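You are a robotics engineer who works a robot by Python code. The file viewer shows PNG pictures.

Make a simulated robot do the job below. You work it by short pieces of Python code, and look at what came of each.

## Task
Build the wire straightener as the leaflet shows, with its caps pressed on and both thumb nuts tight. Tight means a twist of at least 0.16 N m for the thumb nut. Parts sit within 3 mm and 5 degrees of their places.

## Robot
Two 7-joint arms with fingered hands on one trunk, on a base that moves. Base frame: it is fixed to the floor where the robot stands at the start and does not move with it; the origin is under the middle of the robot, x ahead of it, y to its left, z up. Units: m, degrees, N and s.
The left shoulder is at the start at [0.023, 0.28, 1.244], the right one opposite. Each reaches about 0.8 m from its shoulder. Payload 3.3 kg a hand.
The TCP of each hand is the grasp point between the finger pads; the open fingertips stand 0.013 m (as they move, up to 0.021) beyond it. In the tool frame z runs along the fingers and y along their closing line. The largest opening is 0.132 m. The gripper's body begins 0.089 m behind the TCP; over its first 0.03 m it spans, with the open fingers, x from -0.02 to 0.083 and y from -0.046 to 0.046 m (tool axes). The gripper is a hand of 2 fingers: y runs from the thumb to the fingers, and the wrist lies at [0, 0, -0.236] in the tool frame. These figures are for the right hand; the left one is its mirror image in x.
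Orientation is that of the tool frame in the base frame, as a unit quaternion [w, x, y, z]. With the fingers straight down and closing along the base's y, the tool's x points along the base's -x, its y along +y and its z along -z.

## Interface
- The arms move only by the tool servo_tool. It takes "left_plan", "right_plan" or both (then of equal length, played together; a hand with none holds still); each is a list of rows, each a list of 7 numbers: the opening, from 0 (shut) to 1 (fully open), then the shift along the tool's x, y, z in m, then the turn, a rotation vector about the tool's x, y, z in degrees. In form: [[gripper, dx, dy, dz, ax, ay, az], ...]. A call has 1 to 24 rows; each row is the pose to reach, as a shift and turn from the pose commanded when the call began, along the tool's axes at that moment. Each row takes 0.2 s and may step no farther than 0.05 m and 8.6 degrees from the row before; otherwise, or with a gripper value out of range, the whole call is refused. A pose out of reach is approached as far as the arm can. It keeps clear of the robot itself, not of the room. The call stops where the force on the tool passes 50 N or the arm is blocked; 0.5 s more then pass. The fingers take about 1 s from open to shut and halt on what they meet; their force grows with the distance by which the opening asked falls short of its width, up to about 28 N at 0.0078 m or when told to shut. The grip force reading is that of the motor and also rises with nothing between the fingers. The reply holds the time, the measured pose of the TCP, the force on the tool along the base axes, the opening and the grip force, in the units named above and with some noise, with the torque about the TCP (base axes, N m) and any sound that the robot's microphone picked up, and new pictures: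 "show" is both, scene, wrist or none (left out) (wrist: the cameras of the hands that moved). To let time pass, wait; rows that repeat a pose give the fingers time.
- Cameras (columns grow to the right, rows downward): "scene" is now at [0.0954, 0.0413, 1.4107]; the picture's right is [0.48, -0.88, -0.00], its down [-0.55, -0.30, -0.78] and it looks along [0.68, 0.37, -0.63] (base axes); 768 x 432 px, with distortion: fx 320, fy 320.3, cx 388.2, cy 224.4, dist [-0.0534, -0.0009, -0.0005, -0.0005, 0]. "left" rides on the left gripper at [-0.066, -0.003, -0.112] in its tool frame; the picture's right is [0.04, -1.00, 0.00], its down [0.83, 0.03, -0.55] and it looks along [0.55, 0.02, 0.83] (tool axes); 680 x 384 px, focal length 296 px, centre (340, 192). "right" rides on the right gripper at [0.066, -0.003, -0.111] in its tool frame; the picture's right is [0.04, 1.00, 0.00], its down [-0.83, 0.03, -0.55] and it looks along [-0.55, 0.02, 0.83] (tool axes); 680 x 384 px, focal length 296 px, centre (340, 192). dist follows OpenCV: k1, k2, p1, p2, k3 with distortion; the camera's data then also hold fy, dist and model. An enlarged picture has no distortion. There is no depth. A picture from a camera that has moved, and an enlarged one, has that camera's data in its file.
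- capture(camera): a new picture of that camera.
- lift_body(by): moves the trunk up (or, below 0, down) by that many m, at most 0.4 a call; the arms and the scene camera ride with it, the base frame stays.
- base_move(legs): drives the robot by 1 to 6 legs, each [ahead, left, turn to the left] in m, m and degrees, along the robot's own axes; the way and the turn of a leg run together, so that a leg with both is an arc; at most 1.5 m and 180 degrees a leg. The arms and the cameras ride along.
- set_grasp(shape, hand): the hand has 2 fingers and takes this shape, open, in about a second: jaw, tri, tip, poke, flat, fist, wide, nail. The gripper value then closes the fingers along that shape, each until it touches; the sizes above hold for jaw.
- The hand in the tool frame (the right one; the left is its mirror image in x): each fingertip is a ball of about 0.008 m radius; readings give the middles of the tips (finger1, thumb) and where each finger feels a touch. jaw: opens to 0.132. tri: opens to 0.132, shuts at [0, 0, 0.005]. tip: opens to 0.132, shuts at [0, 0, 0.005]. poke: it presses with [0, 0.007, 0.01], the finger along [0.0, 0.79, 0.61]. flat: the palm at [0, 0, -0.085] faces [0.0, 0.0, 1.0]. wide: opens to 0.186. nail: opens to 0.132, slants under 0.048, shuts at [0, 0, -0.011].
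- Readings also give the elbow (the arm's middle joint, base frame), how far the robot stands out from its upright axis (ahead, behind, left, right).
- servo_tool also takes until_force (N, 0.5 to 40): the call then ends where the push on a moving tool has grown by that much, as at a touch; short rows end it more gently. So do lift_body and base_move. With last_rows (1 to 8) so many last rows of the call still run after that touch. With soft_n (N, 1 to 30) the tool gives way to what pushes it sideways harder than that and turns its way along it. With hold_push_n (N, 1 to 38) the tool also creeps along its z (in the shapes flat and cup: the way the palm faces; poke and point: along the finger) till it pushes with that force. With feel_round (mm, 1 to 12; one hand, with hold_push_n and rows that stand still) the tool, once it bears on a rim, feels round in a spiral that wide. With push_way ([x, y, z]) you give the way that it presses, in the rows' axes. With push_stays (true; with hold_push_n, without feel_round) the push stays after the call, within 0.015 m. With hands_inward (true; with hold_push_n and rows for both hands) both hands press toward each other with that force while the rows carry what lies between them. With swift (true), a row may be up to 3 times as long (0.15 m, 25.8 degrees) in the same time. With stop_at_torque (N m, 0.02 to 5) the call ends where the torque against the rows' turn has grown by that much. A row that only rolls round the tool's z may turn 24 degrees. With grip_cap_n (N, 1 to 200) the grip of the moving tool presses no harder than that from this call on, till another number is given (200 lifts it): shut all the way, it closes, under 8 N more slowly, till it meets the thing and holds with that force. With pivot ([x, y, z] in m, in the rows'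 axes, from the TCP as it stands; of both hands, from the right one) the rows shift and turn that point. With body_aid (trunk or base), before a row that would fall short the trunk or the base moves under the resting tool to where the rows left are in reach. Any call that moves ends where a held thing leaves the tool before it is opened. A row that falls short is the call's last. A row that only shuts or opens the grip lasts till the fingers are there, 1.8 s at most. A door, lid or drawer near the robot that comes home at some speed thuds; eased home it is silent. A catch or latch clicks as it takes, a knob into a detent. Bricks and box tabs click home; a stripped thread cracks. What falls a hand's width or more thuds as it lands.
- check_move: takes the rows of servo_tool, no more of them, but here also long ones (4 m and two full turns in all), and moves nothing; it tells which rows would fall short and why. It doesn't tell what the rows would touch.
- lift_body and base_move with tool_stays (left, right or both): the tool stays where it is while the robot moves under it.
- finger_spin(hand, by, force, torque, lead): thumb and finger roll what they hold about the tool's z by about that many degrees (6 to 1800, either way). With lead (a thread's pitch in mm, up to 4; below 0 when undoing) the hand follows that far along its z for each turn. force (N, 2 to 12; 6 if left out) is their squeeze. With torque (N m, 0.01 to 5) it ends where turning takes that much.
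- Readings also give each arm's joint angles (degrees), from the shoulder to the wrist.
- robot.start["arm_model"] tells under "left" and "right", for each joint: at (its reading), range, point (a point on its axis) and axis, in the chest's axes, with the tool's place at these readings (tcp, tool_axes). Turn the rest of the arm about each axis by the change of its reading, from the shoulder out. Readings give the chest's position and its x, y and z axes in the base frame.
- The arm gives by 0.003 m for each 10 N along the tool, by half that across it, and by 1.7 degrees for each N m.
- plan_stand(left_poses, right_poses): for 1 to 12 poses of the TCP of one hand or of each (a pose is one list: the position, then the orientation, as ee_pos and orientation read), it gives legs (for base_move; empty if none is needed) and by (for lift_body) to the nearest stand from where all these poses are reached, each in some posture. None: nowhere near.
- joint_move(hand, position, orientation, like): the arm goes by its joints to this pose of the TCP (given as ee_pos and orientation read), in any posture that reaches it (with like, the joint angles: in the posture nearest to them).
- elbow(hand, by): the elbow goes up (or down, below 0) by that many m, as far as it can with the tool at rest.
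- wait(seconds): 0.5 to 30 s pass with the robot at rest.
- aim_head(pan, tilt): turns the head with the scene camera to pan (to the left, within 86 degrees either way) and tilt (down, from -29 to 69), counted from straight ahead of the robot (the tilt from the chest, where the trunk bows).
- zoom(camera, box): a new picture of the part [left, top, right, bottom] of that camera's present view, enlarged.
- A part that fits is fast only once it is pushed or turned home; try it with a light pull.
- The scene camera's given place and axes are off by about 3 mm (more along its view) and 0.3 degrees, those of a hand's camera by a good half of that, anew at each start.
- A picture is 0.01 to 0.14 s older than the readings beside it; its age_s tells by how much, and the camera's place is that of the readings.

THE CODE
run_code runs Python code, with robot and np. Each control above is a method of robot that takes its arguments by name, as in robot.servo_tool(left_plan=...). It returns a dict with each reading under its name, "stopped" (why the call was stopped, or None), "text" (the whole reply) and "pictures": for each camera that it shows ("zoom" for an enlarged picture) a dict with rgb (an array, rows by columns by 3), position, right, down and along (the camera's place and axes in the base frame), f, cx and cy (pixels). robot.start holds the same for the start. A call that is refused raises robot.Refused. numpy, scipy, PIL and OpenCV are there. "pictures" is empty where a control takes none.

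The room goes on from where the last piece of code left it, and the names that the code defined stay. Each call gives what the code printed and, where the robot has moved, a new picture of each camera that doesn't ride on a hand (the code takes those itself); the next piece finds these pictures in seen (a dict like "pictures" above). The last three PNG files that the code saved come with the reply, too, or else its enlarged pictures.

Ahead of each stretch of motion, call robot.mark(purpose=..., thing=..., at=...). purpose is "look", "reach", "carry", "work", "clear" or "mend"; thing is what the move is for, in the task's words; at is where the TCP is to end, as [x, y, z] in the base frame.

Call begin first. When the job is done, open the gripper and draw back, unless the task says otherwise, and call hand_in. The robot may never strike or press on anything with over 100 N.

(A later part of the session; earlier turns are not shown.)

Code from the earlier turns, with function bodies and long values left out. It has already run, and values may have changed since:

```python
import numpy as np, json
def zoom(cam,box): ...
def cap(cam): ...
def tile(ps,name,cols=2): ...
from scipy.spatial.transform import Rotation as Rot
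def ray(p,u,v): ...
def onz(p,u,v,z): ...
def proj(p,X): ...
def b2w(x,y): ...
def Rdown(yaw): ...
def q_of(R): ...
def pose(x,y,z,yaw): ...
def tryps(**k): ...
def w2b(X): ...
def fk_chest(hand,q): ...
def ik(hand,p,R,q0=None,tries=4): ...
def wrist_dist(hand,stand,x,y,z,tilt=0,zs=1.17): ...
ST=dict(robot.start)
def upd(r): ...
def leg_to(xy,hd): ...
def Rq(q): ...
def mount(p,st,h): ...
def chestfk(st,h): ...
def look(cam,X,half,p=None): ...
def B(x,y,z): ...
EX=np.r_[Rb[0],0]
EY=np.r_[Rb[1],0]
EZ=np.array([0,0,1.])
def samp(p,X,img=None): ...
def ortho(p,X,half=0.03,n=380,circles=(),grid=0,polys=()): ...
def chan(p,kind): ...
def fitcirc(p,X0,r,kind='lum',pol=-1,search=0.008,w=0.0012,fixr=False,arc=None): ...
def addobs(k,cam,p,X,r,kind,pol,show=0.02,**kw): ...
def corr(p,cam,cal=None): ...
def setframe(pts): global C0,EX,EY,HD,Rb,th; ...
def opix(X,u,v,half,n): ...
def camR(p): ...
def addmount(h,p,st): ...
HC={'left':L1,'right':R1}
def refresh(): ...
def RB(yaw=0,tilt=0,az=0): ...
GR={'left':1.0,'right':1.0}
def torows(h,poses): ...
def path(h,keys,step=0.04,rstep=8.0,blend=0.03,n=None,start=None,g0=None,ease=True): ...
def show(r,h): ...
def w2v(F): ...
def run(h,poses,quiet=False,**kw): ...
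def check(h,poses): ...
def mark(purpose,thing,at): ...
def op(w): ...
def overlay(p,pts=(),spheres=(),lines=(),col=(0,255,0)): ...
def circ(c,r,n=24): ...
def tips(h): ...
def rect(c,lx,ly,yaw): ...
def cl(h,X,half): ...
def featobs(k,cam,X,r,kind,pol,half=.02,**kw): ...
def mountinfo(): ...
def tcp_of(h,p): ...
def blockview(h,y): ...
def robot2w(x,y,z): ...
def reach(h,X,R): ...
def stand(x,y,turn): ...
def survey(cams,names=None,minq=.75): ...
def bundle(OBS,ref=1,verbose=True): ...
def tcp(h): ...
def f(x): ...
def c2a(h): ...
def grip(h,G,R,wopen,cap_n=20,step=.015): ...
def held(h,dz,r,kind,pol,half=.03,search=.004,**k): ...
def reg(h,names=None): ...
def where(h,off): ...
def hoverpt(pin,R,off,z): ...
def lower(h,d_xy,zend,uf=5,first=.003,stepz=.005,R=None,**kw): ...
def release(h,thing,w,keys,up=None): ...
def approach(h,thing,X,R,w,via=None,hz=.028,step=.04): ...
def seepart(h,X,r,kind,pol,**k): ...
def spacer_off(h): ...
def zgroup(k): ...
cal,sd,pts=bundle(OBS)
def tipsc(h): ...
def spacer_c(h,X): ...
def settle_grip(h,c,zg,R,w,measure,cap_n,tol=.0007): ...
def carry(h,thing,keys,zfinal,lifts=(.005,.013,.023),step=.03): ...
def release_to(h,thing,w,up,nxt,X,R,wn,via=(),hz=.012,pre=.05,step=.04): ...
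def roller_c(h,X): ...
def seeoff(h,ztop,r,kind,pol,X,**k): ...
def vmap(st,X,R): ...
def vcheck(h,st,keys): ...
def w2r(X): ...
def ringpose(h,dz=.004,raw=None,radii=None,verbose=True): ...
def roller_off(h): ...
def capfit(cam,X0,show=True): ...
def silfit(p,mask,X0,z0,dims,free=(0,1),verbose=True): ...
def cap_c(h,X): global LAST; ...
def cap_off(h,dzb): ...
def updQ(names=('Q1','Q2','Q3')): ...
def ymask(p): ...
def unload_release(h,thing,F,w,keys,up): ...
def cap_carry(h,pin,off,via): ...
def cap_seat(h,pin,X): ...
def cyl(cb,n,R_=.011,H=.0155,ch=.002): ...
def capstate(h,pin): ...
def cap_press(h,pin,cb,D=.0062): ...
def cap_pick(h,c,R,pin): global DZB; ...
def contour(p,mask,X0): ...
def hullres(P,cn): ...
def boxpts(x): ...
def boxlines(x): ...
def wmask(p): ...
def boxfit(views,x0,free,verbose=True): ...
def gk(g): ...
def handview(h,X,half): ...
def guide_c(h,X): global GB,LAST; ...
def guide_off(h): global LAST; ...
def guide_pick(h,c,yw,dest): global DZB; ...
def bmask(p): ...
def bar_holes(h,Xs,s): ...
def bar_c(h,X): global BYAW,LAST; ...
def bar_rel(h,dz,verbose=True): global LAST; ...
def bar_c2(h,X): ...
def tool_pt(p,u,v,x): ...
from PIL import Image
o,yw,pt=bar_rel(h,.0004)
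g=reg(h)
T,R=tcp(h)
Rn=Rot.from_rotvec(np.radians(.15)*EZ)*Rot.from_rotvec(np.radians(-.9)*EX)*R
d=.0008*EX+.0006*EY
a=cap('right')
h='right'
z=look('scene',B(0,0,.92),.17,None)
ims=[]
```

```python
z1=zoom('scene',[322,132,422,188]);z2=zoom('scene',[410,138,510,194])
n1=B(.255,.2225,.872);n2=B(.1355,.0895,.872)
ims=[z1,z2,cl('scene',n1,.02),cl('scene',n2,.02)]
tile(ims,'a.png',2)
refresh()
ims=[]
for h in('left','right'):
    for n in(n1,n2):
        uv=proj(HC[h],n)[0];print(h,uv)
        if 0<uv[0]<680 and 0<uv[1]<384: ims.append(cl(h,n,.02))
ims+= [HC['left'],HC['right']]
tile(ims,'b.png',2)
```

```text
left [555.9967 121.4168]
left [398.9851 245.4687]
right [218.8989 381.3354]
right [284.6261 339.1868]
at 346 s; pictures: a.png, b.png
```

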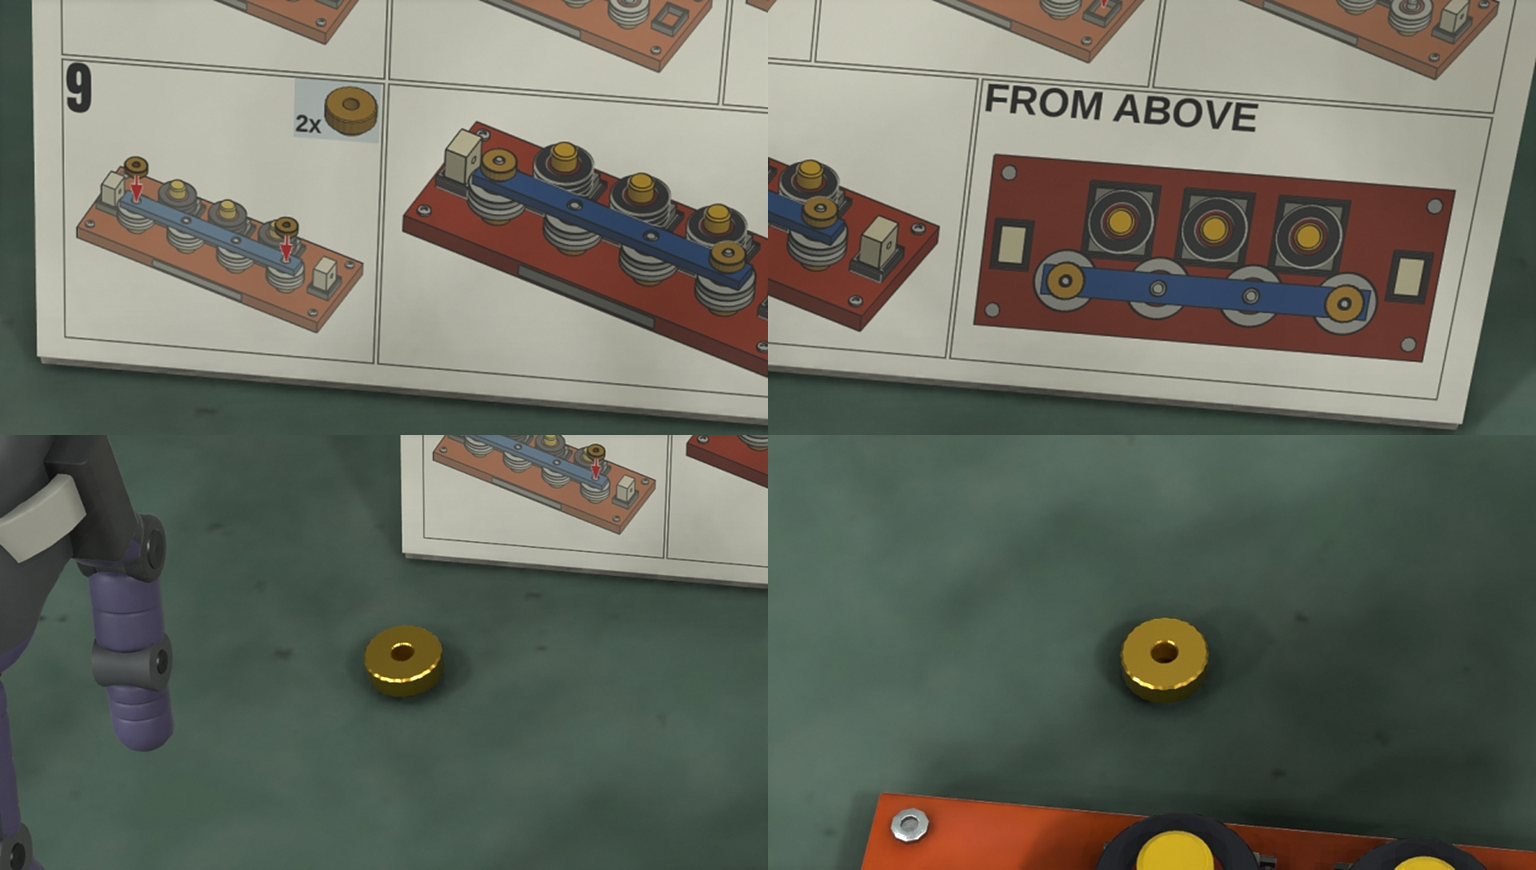

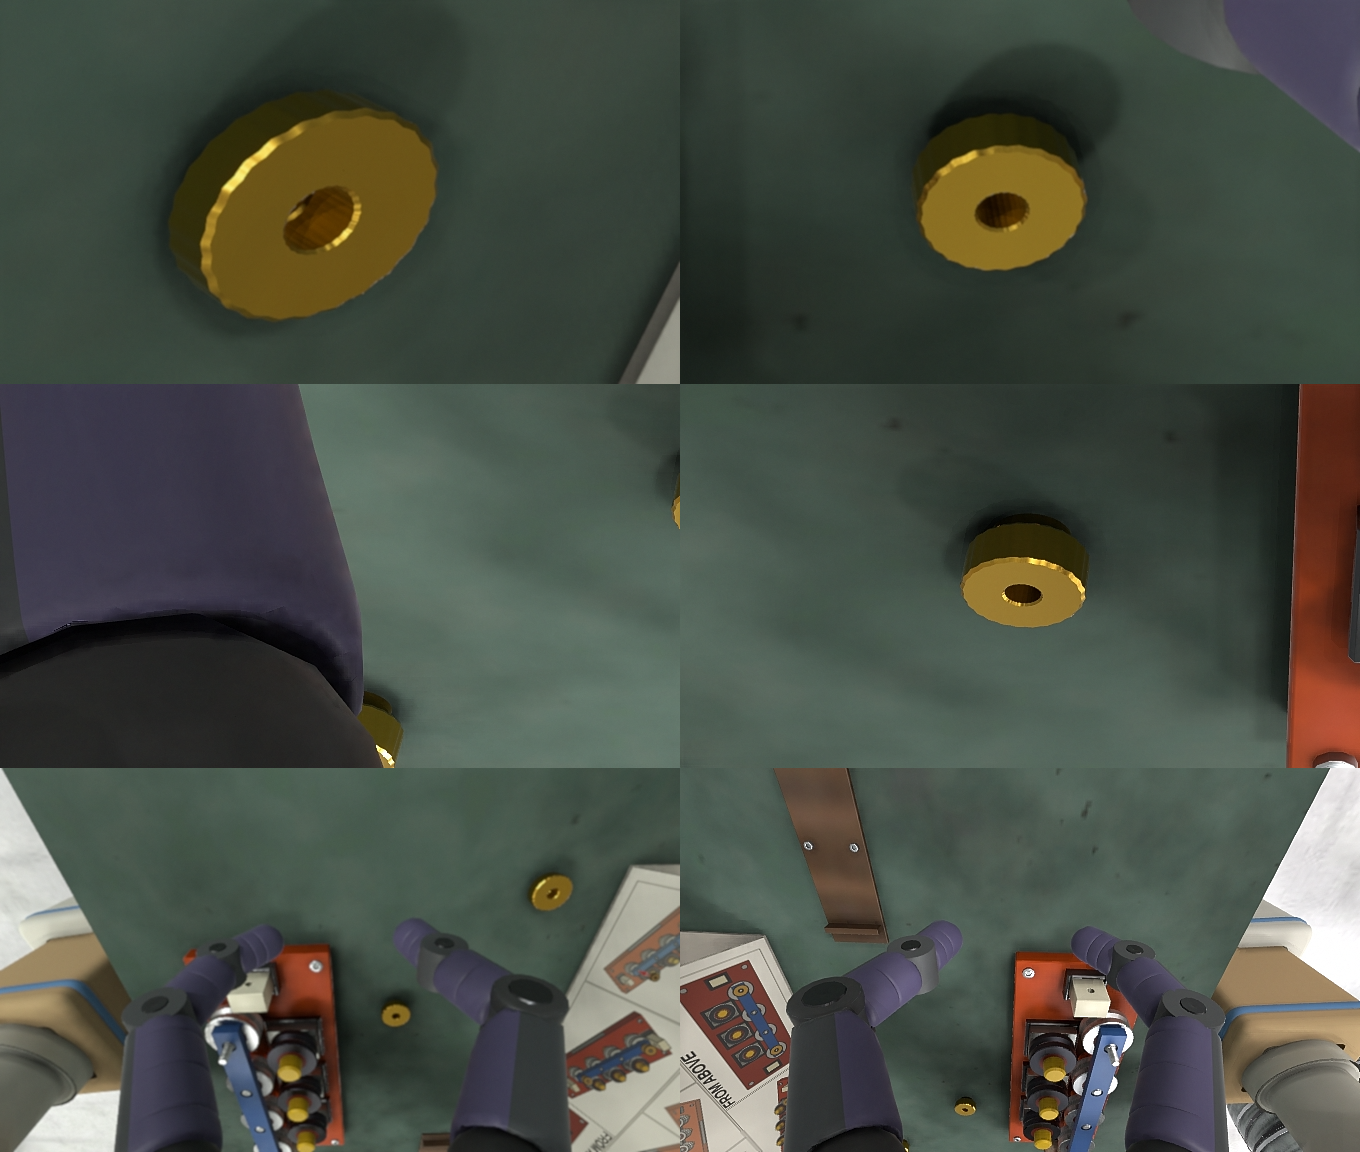

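```python
NUT={}
for name,n,cams in(('nut1',n1,('scene','left')),('nut2',n2,('scene','left','right'))):
    X=n.copy();X[2]=.876
    for it in range(3):
        O=[];V=[];ims=[];inf=[]
        for c in cams:
            p=cl(c,X,.025);c_,rr,q=fitcirc(p,X,.0147,'r',-1,search=.008 if it==0 else .003)
            o,v=ray(p,*proj(p,c_)[0]);O.append(o);V.append(v/np.linalg.norm(v));ims.append(ortho(p,c_,.025,380,circles=[(c_,rr)]));inf.append((c,round(rr*1e3,2),round(q,2)))
        A=sum(np.eye(3)-np.outer(v,v) for v in V);b=sum((np.eye(3)-np.outer(v,v))@o for o,v in zip(O,V));X=np.linalg.solve(A,b)
    print(name,w2b(X).round(4),inf,[round(np.linalg.norm(np.cross(X-o,v))*1e3,1) for o,v in zip(O,V)]);NUT[name]=X
    tile(ims,name+'.png',3)
```

```text
nut1 [0.2515 0.2208 0.8756] [('scene', np.float64(14.97), 0.85), ('left', np.float64(15.01), 0.78)] [np.float64(0.3), np.float64(0.3)]
nut2 [0.1329 0.0906 0.8754] [('scene', np.float64(14.84), 0.78), ('left', np.float64(15.09), 0.65), ('right', np.float64(15.14), 0.79)] [np.float64(0.7), np.float64(0.5), np.float64(0.9)]
at 346 s; pictures: nut1.png, nut2.png
```

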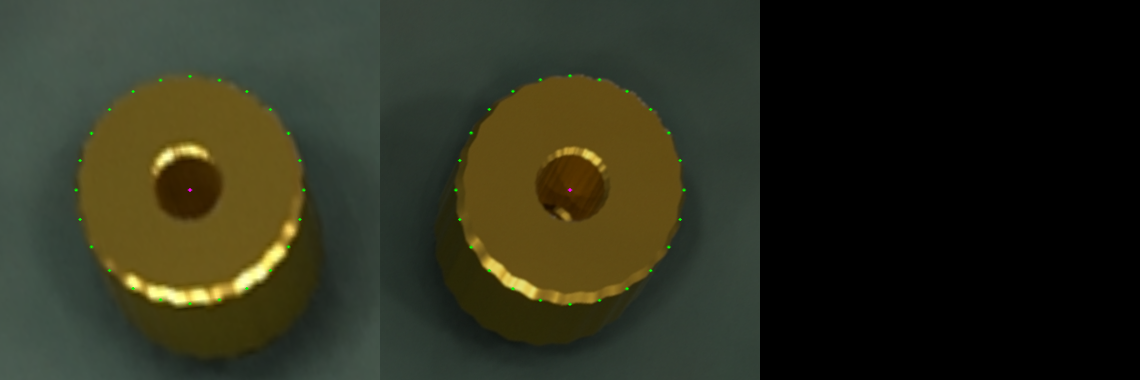

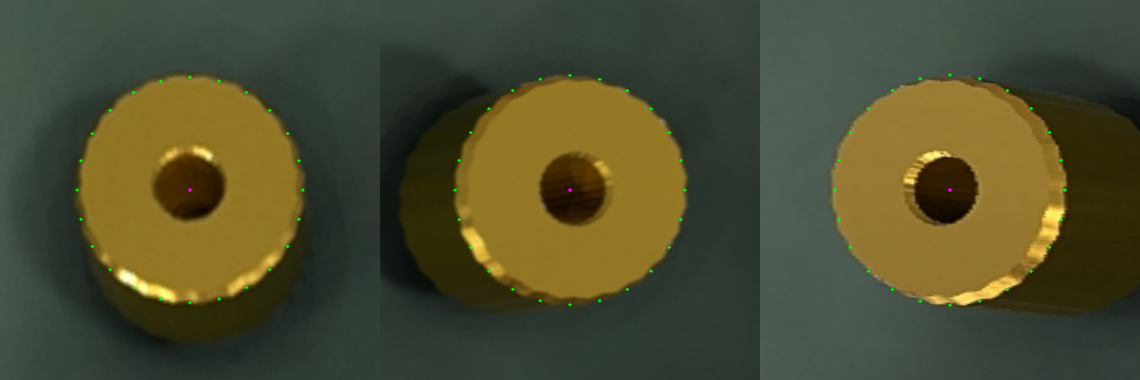

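```python
NUT['nut1']=B(.2515,.2208,.876);NUT['nut2']=B(.1329,.0906,.876)
def S(p,z): return np.r_[pts[p][:2],z]
def reach(h,st,X,R):
    ps=[(*vmap(st,X,R),.3)]
    t=robot.check_move(**{h+'_plan':torows(h,ps)})['text'].split('\n')[0]
    return 'every row' in t
for st in [(-.33,-.04,-13),(-.33,-.04,-18),(-.33,-.02,-18),(-.335,-.02,-22),(-.33,0,-22),(-.34,-.04,-20),(-.33,-.06,-15),(-.32,-.06,-20)]:
    res={}
    for nm,X in(('n1',NUT['nut1']),('n1up',NUT['nut1']+[0,0,.08]),('n2',NUT['nut2']),('P1h',S('P1',.985)),('P1',S('P1',.941)),('P4h',S('P4',.985)),('P4',S('P4',.941))):
        res[nm]=int(reach('left',st,X,RB(90)))
    print(st,res)
print(ST['left_joints'] if 'left_joints' in ST else [k for k in ST]);print({k:v for k,v in ST.items() if 'stands' in k or 'trunk' in k})
```

```text
(-0.33, -0.04, -13) {'n1': 1, 'n1up': 1, 'n2': 1, 'P1h': 1, 'P1': 1, 'P4h': 1, 'P4': 1}
(-0.33, -0.04, -18) {'n1': 1, 'n1up': 1, 'n2': 1, 'P1h': 1, 'P1': 1, 'P4h': 1, 'P4': 1}
(-0.33, -0.02, -18) {'n1': 1, 'n1up': 1, 'n2': 1, 'P1h': 1, 'P1': 1, 'P4h': 1, 'P4': 1}
(-0.335, -0.02, -22) {'n1': 1, 'n1up': 1, 'n2': 1, 'P1h': 0, 'P1': 1, 'P4h': 1, 'P4': 1}
(-0.33, 0, -22) {'n1': 1, 'n1up': 1, 'n2': 1, 'P1h': 1, 'P1': 1, 'P4h': 1, 'P4': 1}
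(-0.34, -0.04, -20) {'n1': 1, 'n1up': 1, 'n2': 1, 'P1h': 1, 'P1': 1, 'P4h': 1, 'P4': 1}
(-0.33, -0.06, -15) {'n1': 1, 'n1up': 1, 'n2': 1, 'P1h': 1, 'P1': 1, 'P4h': 1, 'P4': 1}
(-0.32, -0.06, -20) {'n1': 1, 'n1up': 1, 'n2': 1, 'P1h': 0, 'P1': 0, 'P4h': 1, 'P4': 1}
['stopped', 'text', 'clock', 'left_ee_pos', 'left_orientation', 'left_wrist_force', 'left_ft_torque', 'left_opening', 'left_grasp_force', 'left_shape', 'left_fingertips', 'left_joint angles', 'left_elbow', 'right_ee_pos', 'right_orientation', 'right_wrist_force', 'right_ft_torque', 'right_opening', 'right_grasp_force', 'right_shape', 'right_fingertips', 'right_joint angles', 'right_elbow', 'trunk travel left (down, up)', 'robot x, y, heading', 'stands out', 'chest position', 'chest axes', 'head pan, tilt', 'pictures', 'arm_model', "left joints allow a turn about the tool's z of", 'left_touch', 'stopped in row 5 (left hand)', "right joints allow a turn about the tool's z of", 'right_touch', 'stopped in row 6 (right hand)', 'stopped in row 5 (right hand)', 'stopped in row 15 (left hand)', 'left_mean force', 'right_mean force', 'stopped in row 11 (right hand)', 'stopped in row 15 (right hand)', 'stopped in row 9 (left hand)', 'stopped in row 9 (right hand)', 'stopped in row 8 (right hand)', 'stopped in row 10 (right hand)', 'stopped in row 12 (right hand)', 'stopped in row 7 (left hand)', 'heard']
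{'trunk travel left (down, up)': [-0.549, 0.212], 'stands out': [0.5, 0.282, 0.413, 0.536]}
at 346 s; pictures: scene
```

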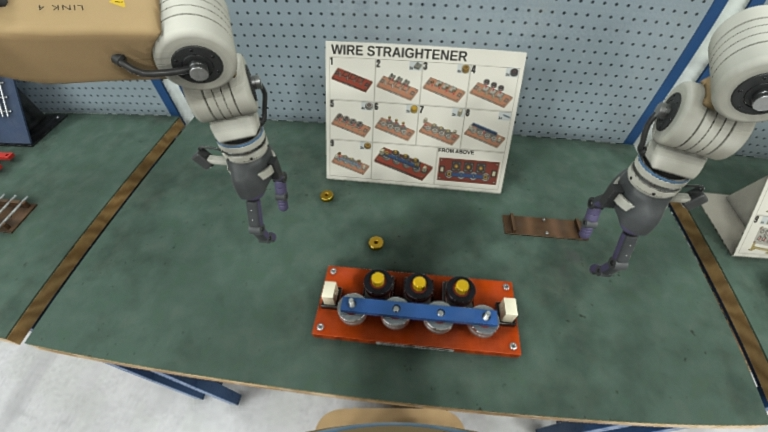

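```python
s=cap('scene')
print([w2b(onz(s,*uv,.86)).round(3) for uv in((735,255),(695,192),(766,258))])
mark('reach','thumb nut',NUT['nut2'])
r=stand(-.333,-.04,-15)
r=upd(robot.set_grasp(shape='tip',hand='left'));GR['left']=1.0;refresh();show(r,'left');print(r['left_fingertips'],r['left_shape'])
ims=[cl('scene',NUT['nut2'],.03),HC['left']]
tile(ims,'a.png',2)
```

```text
[array([ 0.185, -0.703,  0.86 ]), array([ 0.375, -0.699,  0.86 ]), array([ 0.183, -0.781,  0.86 ])]
stand [-0.3344 -0.0379] -14.9 t 347.4 None
left t 348.3 tcp [0.1298 0.0398 0.993 ] yaw 69.2 lean [-0.1  0.4] F [ 0.3 -0.1 -0.1] M [-0.    0.03 -0.01] open 0.1311 gf 0.0 stop: None
[[0.0007, 0.0729, 0.006], [-0.0002, -0.0739, 0.0049]] tip
at 348 s; pictures: scene, a.png
```

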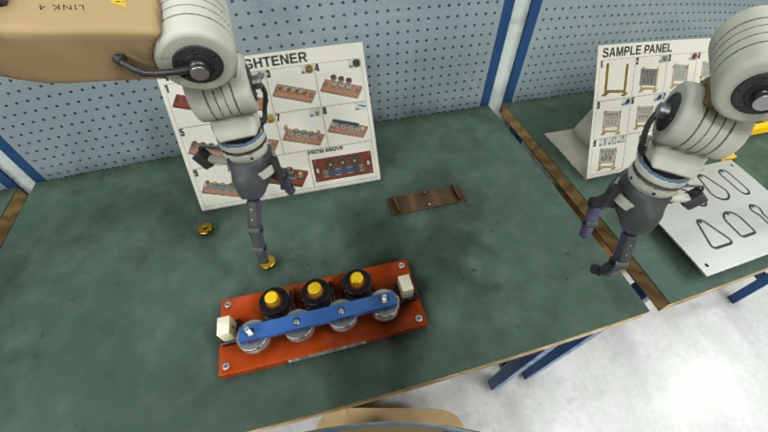

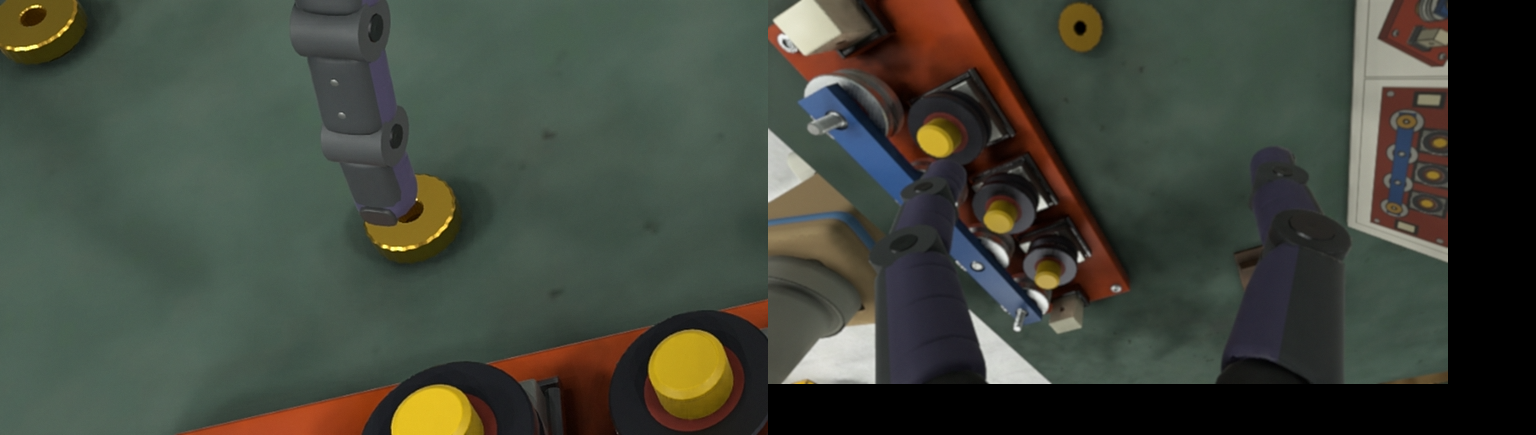

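```python
h='left';Rg=RB(70);ZG=.8765
X=np.r_[NUT['nut2'][:2],ZG]
r=approach(h,'thumb nut',X,Rg,.044,hz=.016,step=.035)
def mnut(h,c):
    global IM
    c1,im=seeoff(h,.876,.0048,'r',1,c,w=.0006)
    c2,im2=seeoff(h,.8755,.015,'r',-1,c1)
    IM=np.hstack([im,im2]);return c2
c=mnut(h,X);print(w2b(c).round(4))
tile([IM,cl(h,c,.04)],'a.png',2)
```

```text
left t 350.5 tcp [0.1343 0.0896 0.8933] yaw 69.9 lean [ 0.3 -0.1] F [-0.4 -0.2 -0.2] M [0.01 0.01 0.  ] open 0.0454 gf 0.0 stop: None
    left joints allow a turn about the tool's z of: [150.0, -210.0]
part from TCP (tool axes, mm) [-2.   1.2 17.3] r 4.8 q 0.93
part from TCP (tool axes, mm) [-2.3  1.2 17.8] r 14.74 q 0.69
[0.134  0.0922 0.8755]
at 351 s; pictures: scene, a.png
```

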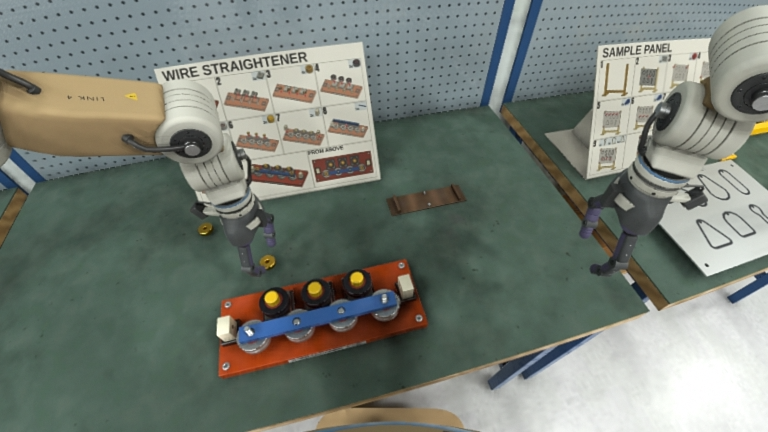

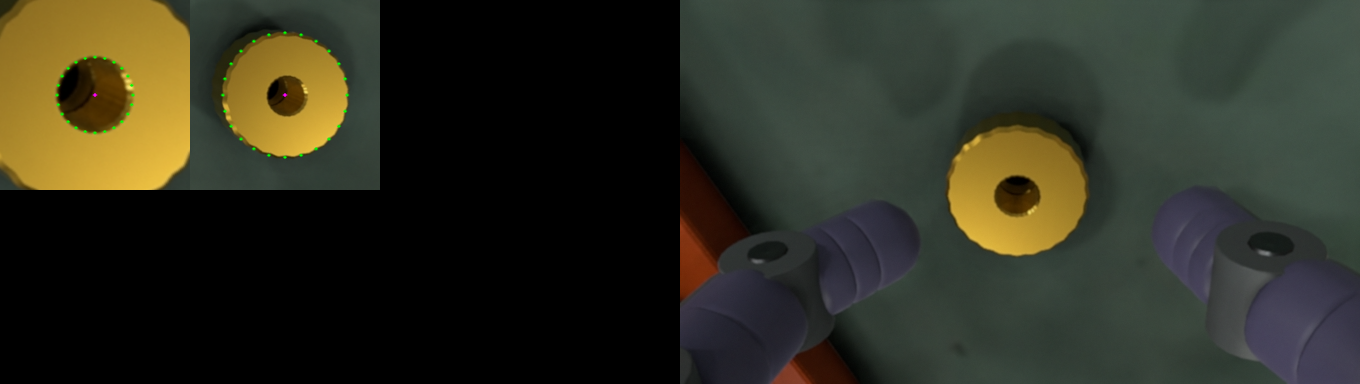

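```python
def mnut(h,c):
    global IM
    c1,IM=seeoff(h,.876,.0048,'r',1,c,w=.0006);return c1
c=mnut(h,X)
r=settle_grip(h,c,ZG,Rg,.044,mnut,7)
off,rr,q,im,p=held(h,0,.0048,'r',1,w=.0006)
tile([im,p],'a.png',2);print(r['left_fingertips'])
```

```text
part from TCP (tool axes, mm) [-2.   1.2 17.3] r 4.8 q 0.93
part from TCP (tool axes, mm) [ 0.6 -0.3  0.7] r 4.79 q 0.94
left t 353.1 tcp [0.1338 0.0923 0.8762] yaw 69.9 lean [-0.3  0.1] F [-0.6  0.9 -0.1] M [-0.01  0.02 -0.01] open 0.0254 gf 7.2 stop: None
    left_mean force: [0.12, -0.04, -0.02] | left_touch: [[-0.0002, 0.0151, 0.0051], [-0.0003, -0.0136, 0.0037]] | right_mean force: [-0.1, 0.03, 0.32] | left joints allow a turn about the tool's z of: [150.0, -210.0]
held at [1.1 0.4 0. ] r 4.77 q 0.94
[[-0.0002, 0.021, 0.0048], [0.0002, -0.0201, 0.0041]]
at 353 s; pictures: scene, a.png
```

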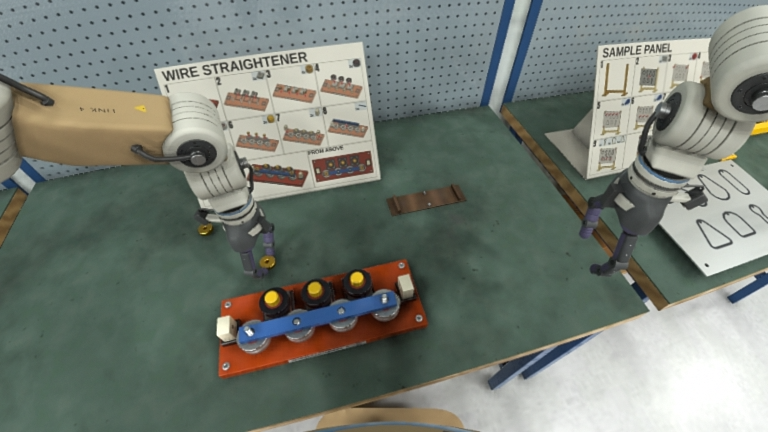

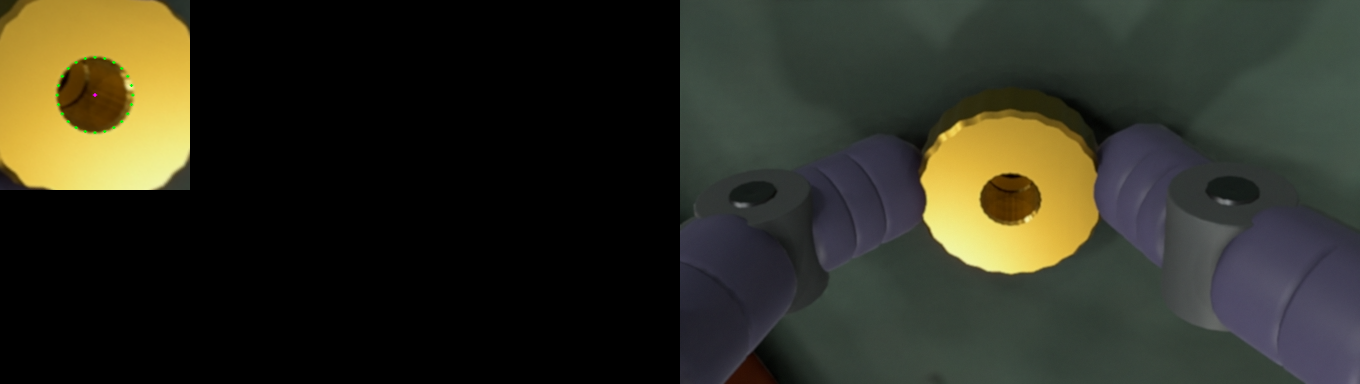

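```python
h='left'
H4=hoverpt('P4',Rg,off*[1,1,0],.966)
T,_=tcp(h)
r=carry(h,'thumb nut',[(np.r_[T[:2],.95],Rg),(B(.09,.04,.985),Rg),(H4+[0,0,.018],Rg),(H4,Rg)],.9578,lifts=(.003,.008,.016,.028))
off2,rr,q,im,p=held(h,0,.0048,'r',1,w=.0006)
tile([im,p,HC[h],cl('scene',S('P4',.95),.03)],'a.png',2)
```

```text
left t 357.5 tcp [-0.0257 -0.1081  0.9662] yaw 70.0 lean [-0.   0.1] F [ 0.1  0.  -0.3] M [ 0.01 -0.01  0.  ] open 0.0254 gf 7.1 stop: None
    left_touch: [[-0.0003, 0.0148, 0.0051], [0.0005, -0.0143, 0.0039]] | left joints allow a turn about the tool's z of: [130.0, -170.0]
held at [ 1.2  0.3 -0. ] r 4.74 q 1.0
at 358 s; pictures: scene, a.png
```

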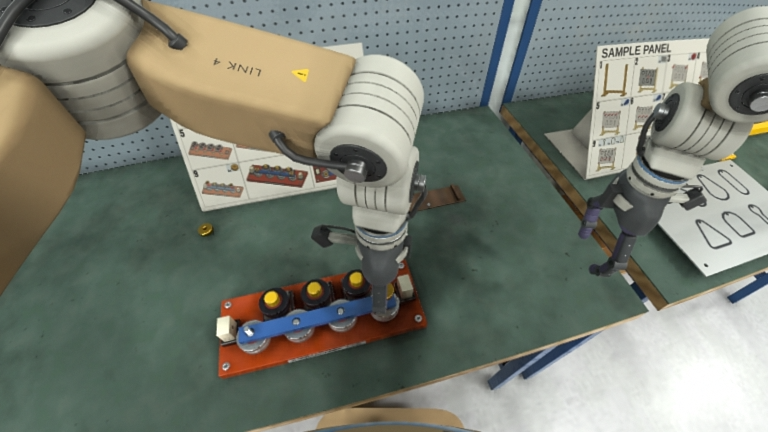

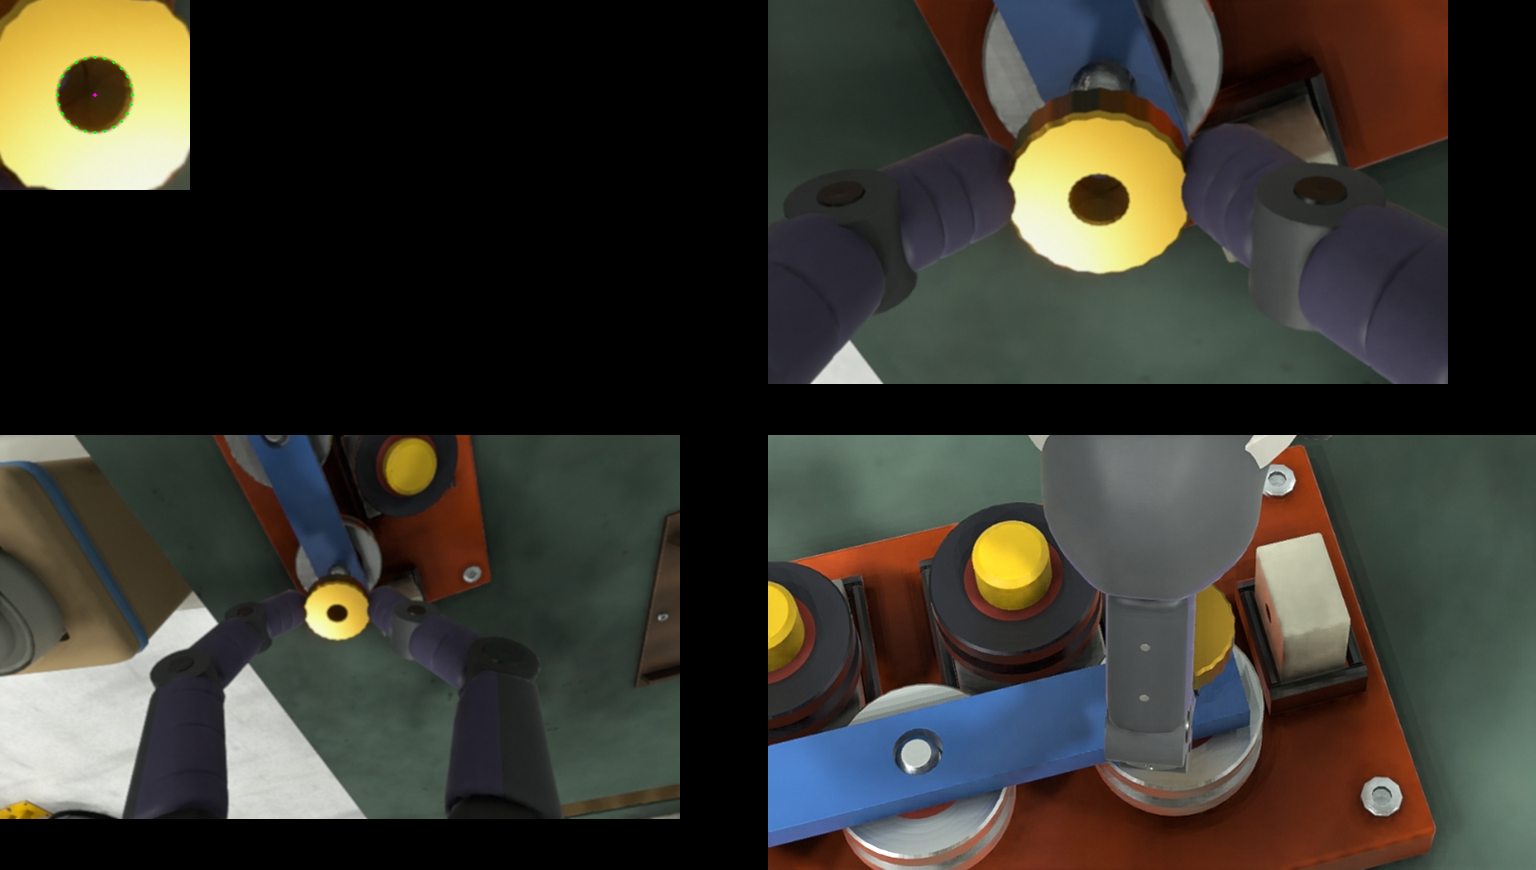

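```python
h='left'
def nutoff(h,pin,dz=0.):
    T,R=tcp_of(h,HC[h]);off,rr,q,im,p=held(h,dz,.0048,'r',1,w=.0006);N=T+R.apply(off)
    X=S(pin,.925);p=cl(h,X,.02);v=HC[h]['position']-X;a0=np.degrees(np.arctan2(v@EY,v@EX))
    c,r2,q2=fitcirc(p,X,.0066,'blue',1,search=.002,w=.0006,fixr=True,arc=(a0-70,a0+70))
    g=reg(h)
    print('nut-hole',(w2v(N-c)[:2]*1e3).round(1),round(q2,2),' nut-pin by reg',(w2v(N-g-pts[pin])[:2]*1e3).round(1),'z',round((N-g)[2],4),'hole seen',(w2v(c-X)[:2]*1e3).round(1))
    return N-c,N-g-pts[pin],ortho(p,c,.03,500,circles=[(c,.0066)])
e1,e2,im=nutoff(h,'P4')
T,R=tcp_of(h,HC[h]);N=T+R.apply(off2);p=cl(h,N,.025)
ov=overlay(p,circ(N,.0048)+circ(N-[0,0,.001],.015,40)+circ(N-[0,0,.010],.015,40))
tile([im,ov],'a.png',2)
```

```text
held at [ 1.2  0.3 -0. ] r 4.74 q 1.0
reg [-0.2 -0.4  0.6] [('sBR', [0.0, -0.8])]
nut-hole [-0.8 -0.2] 1.0  nut-pin by reg [-0.4 -0.9] z 0.966 hole seen [ 0.2 -1.2]
at 358 s; pictures: a.png
```

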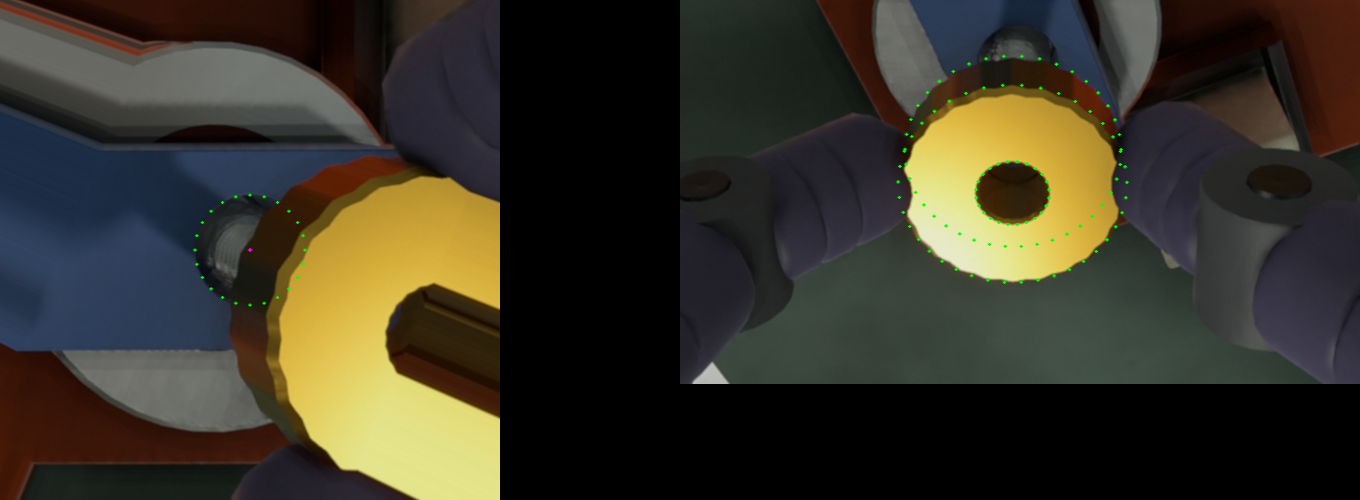

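```python
h='left'
mark('carry','thumb nut',S('P4',.955))
r=lower(h,.0005*EX+.0007*EY,.942,uf=3,first=.003,stepz=.002)
e1,e2,im=nutoff(h,'P4')
T,R=tcp_of(h,HC[h]);p=cl(h,T,.025)
tile([im,p,cl('scene',S('P4',.95),.03),cl('right',S('P4',.95),.03)],'a.png',2)
```

```text
left t 360.7 tcp [-0.025  -0.1063  0.945 ] yaw 69.9 lean [-0.1  0.1] F [-0.   1.1  1. ] M [0.04 0.   0.02] open 0.0261 gf 7.3 stop: stopped in row 12 (left hand): the force on the tool changed by as much as was asked; the commanded pose now lies on the row's line, as far along as the tool got
    left_touch: [[-0.0004, 0.0156, 0.005], [0.0009, -0.0133, 0.004]] | left joints allow a turn about the tool's z of: [120.0, -170.0] | stopped in row 12 (left hand): the force on the tool changed by as much as was asked; the commanded pose now lies on the row's line, as far along as the tool got
held at [ 1.3  0.2 -0. ] r 4.81 q 1.0
reg [1.1 0.2 0.4] [('P4', [1.0, 0.0]), ('sBR', [1.2, 0.1])]
nut-hole [-0.9 -1.6] 0.57  nut-pin by reg [0.1 0. ] z 0.9452 hole seen [2.1 1.8]
at 361 s; pictures: scene, a.png
```

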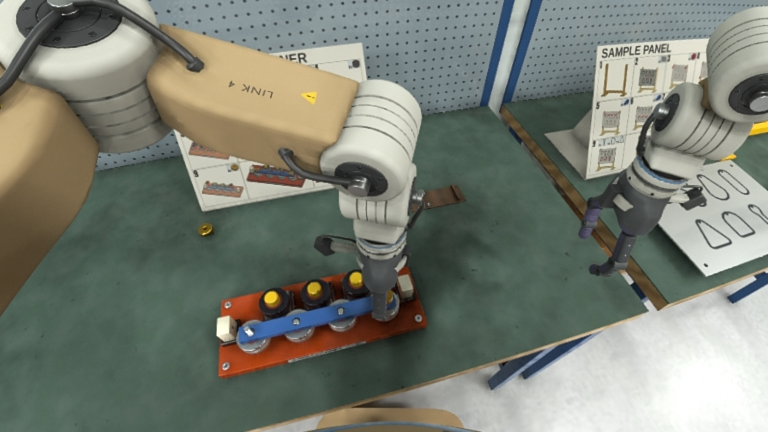

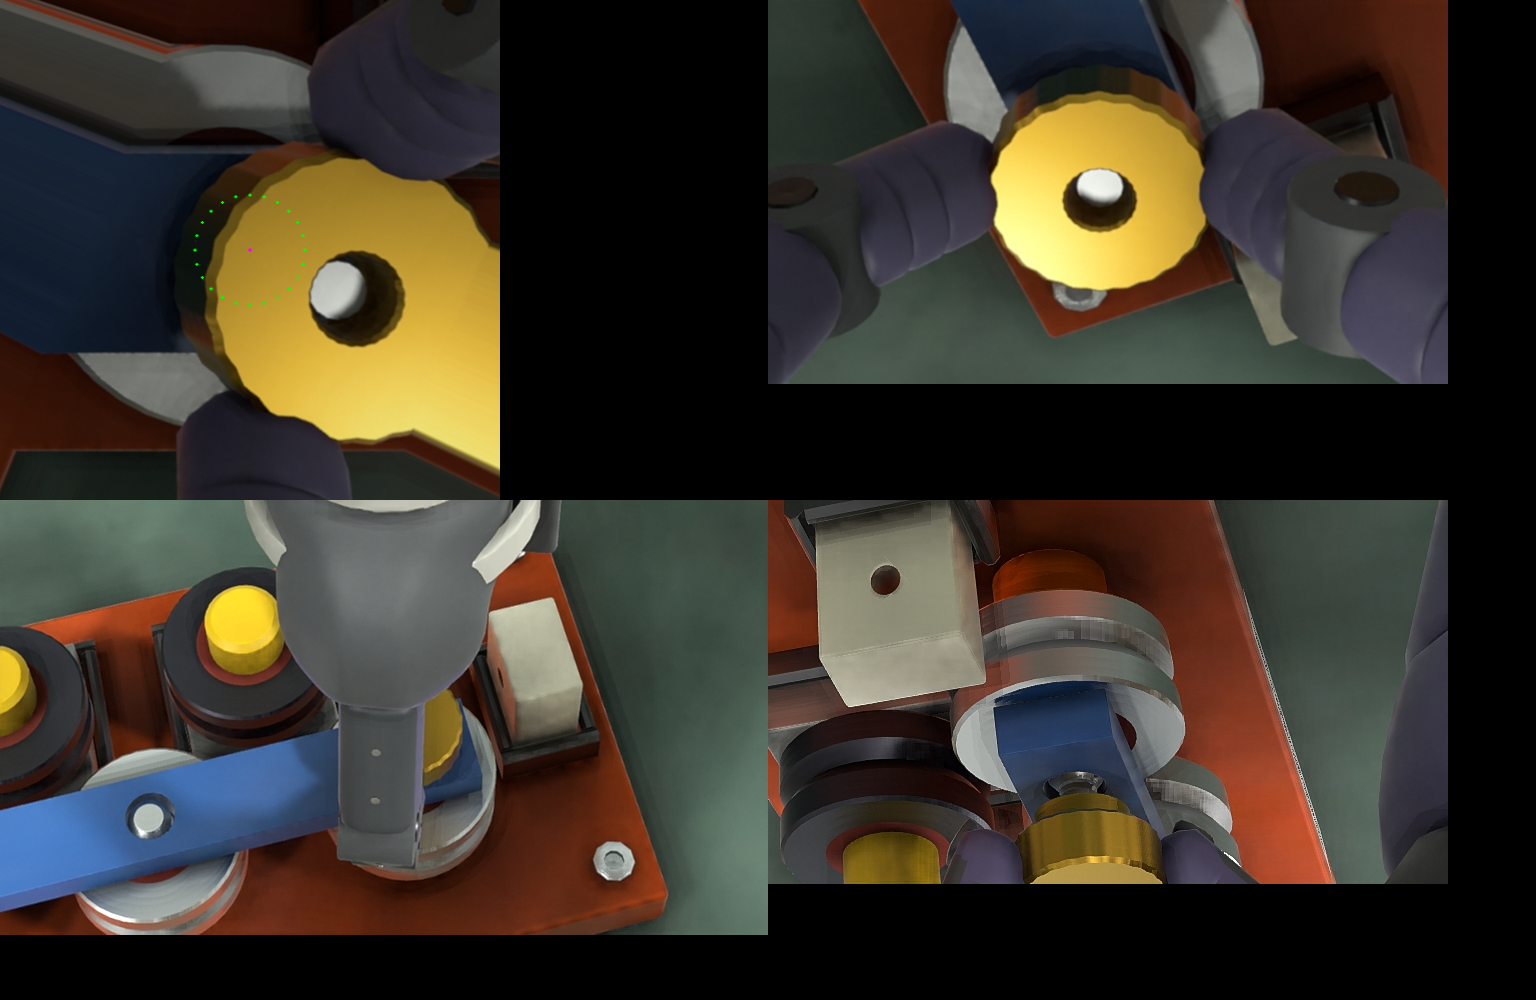

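```python
h='left'
mark('work','thumb nut',S('P4',.941))
r=upd(robot.finger_spin(hand='left',by=360,force=7,torque=.2,lead=1.25));refresh();show(r,h)
def nutz(h,pin,z0):
    g=reg(h);X=S(pin,z0)+g;p=cl(h,X,.02);c,rr,q=fitcirc(p,X,.0048,'r',1,search=.004,w=.0006)
    o,v=ray(p,*proj(p,c)[0]);P=S(pin,0)+g;t=((P-o)[:2]@v[:2])/(v[:2]@v[:2]);N=o+t*v
    print('nut top z %.4f'%(N-g)[2],'r',round(rr*1e3,2),'q',round(q,2));return (N-g)[2],p
z,p=nutz(h,'P4',.944)
tile([p,cl('right',S('P4',.93),.03)],'a.png',2)
```

```text
left t 388.8 tcp [-0.0249 -0.1077  0.944 ] yaw 70.3 lean [ 0.1 -0.1] F [ 0.  -0.3 -0.7] M [-0.03 -0.   -0.01] open 0.0356 gf 0.1 stop: None
    left_mean force: [-0.34, 0.23, 0.18] | right_mean force: [-0.08, 0.04, 0.12] | fingers rolled: 360.0 | strokes: 5
reg [ 1.   0.  -0.2] [('P4', [1.1, 0.1]), ('sBR', [1.1, 0.1])]
nut top z 0.9440 r 4.83 q 1.0
at 389 s; pictures: scene, a.png
```

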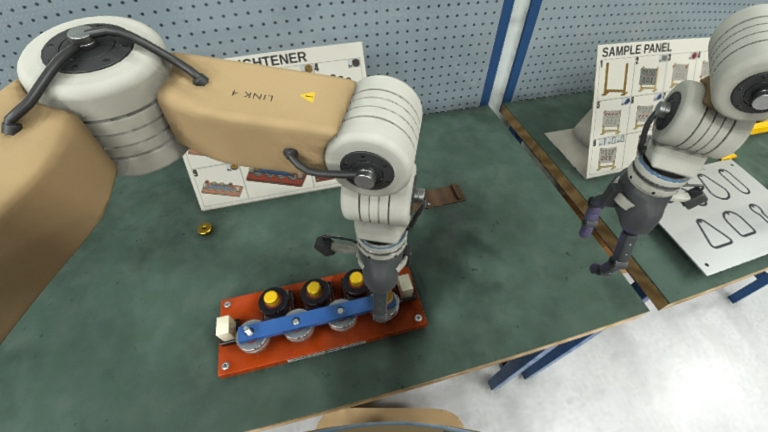

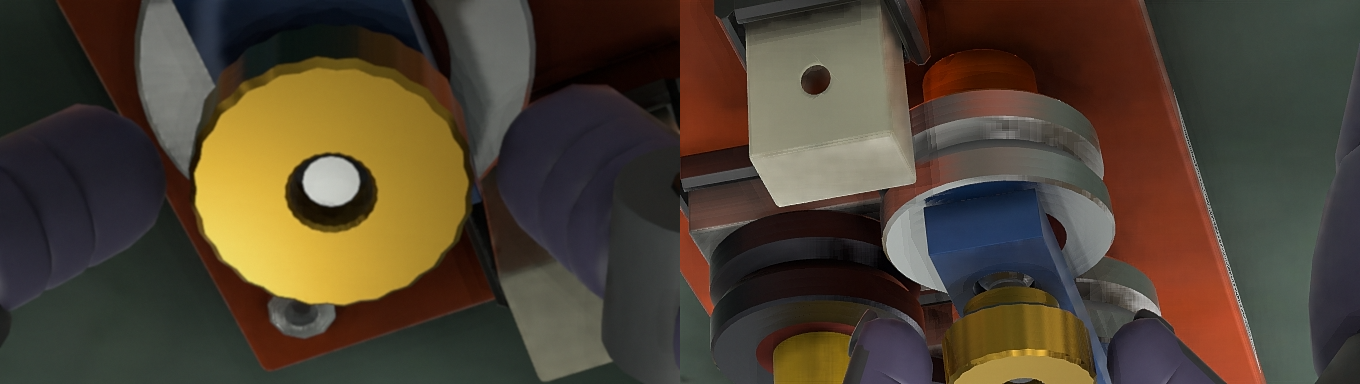

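```python
h='left'
r=upd(robot.finger_spin(hand='left',by=1260,force=10,torque=.22,lead=1.25));refresh();show(r,h)
z,p=nutz(h,'P4',.9415)
tile([p,cl('right',S('P4',.93),.03)],'a.png',2)
```

```text
left t 450.2 tcp [-0.0269 -0.1085  0.9401] yaw -90.8 lean [-0.4  0.2] F [-0.2 -0.4  0.3] M [ 0.   -0.01  0.01] open 0.0342 gf 0.0 stop: None
    left_mean force: [-0.42, 0.28, -0.34] | right_mean force: [0.1, -0.06, 0.04] | fingers rolled: 1060.0 | strokes: 8
reg [ 0.2 -0.   0.3] [('P2', [0.1, 0.3]), ('P3', [0.2, 0.4]), ('P4', [0.3, 0.3]), ('sBR', [0.3, -0.0]), ('sFR', [0.1, -0.1])]
nut top z 0.9405 r 4.8 q 0.88
at 450 s; pictures: scene, a.png
```

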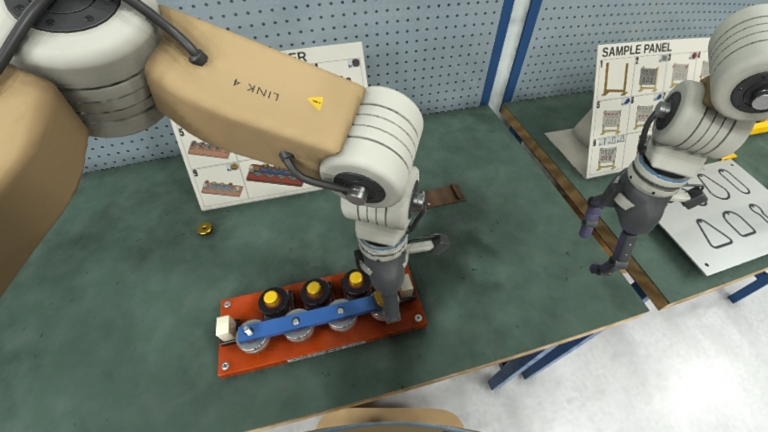

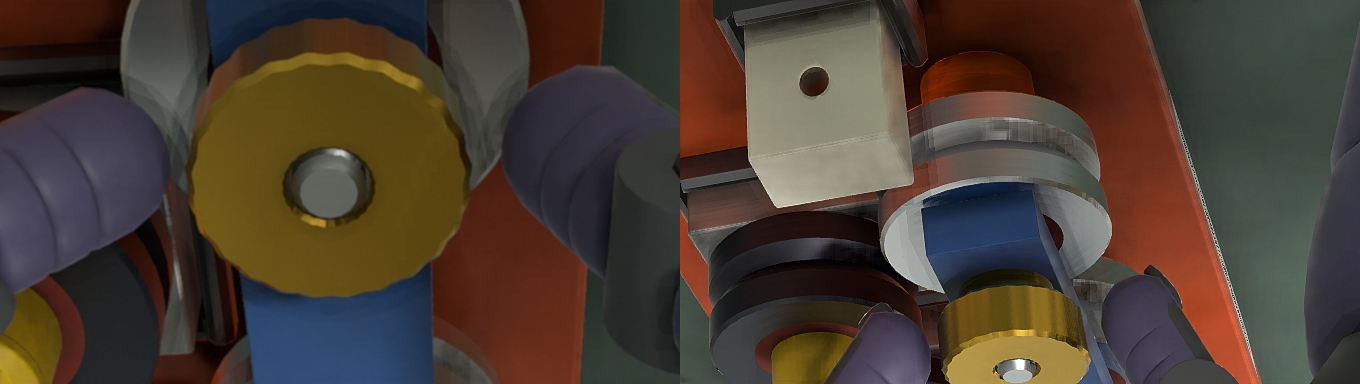

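```python
print(r['text']);print({k:v for k,v in r.items() if k not in('text','pictures')}.keys())
```

```text
clock: 450.2
left_ee_pos: [0.544, 0.2315, 0.94]
left_orientation: [-0.004, 0.392, 0.92, -0.002]
left_wrist_force: [0.1, -0.4, 0.3]
left_mean force: [-0.42, 0.28, -0.34]
left_ft_torque: [0.01, -0.01, 0.01]
left_opening: 0.0342
left_grasp_force: 0.0
left_shape: tip
left_fingertips: [[0.0003, 0.0258, 0.0045], [0.0002, -0.0256, 0.0054]]
left_joint angles: [107.0, -11.6, -115.1, 94.2, -60.5, 14.2, -150.1]
left_elbow: [0.4306, 0.3831, 1.3352]
right_ee_pos: [0.749, -0.0262, 0.9997]
right_orientation: [-0.001, 0.837, -0.547, -0.001]
right_wrist_force: [-1.1, -0.3, 0.3]
right_mean force: [0.1, -0.06, 0.04]
right_ft_torque: [0.02, -0.03, 0.0]
right_opening: 0.049
right_grasp_force: 0.2
right_shape: jaw
right_fingertips: [[0.0009, 0.0331, 0.0047], [0.0, -0.0327, 0.0041]]
right_joint angles: [118.7, 43.4, -121.6, 113.0, -71.4, 13.8, -17.7]
right_elbow: [0.7044, -0.2212, 1.3638]
trunk travel left (down, up): [-0.548, 0.213]
robot x, y, heading: [0.2758, 0.0659, 29.7]
stands out: [0.436, 0.293, 0.339, 0.537]
chest position: [0.2818, 0.0668, 1.2673]
chest axes: [[0.8682, 0.4961, -0.0145], [-0.4961, 0.8683, 0.0017], [0.0134, 0.0057, 0.9999]]
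head pan, tilt: [-0.1, 52.1]
fingers rolled: 1060.0
strokes: 8
dict_keys(['stopped', 'clock', 'left_ee_pos', 'left_orientation', 'left_wrist_force', 'left_mean force', 'left_ft_torque', 'left_opening', 'left_grasp_force', 'left_shape', 'left_fingertips', 'left_joint angles', 'left_elbow', 'right_ee_pos', 'right_orientation', 'right_wrist_force', 'right_mean force', 'right_ft_torque', 'right_opening', 'right_grasp_force', 'right_shape', 'right_fingertips', 'right_joint angles', 'right_elbow', 'trunk travel left (down, up)', 'robot x, y, heading', 'stands out', 'chest position', 'chest axes', 'head pan, tilt', 'fingers rolled', 'strokes'])
at 450 s; pictures: none, as the robot has not moved
```

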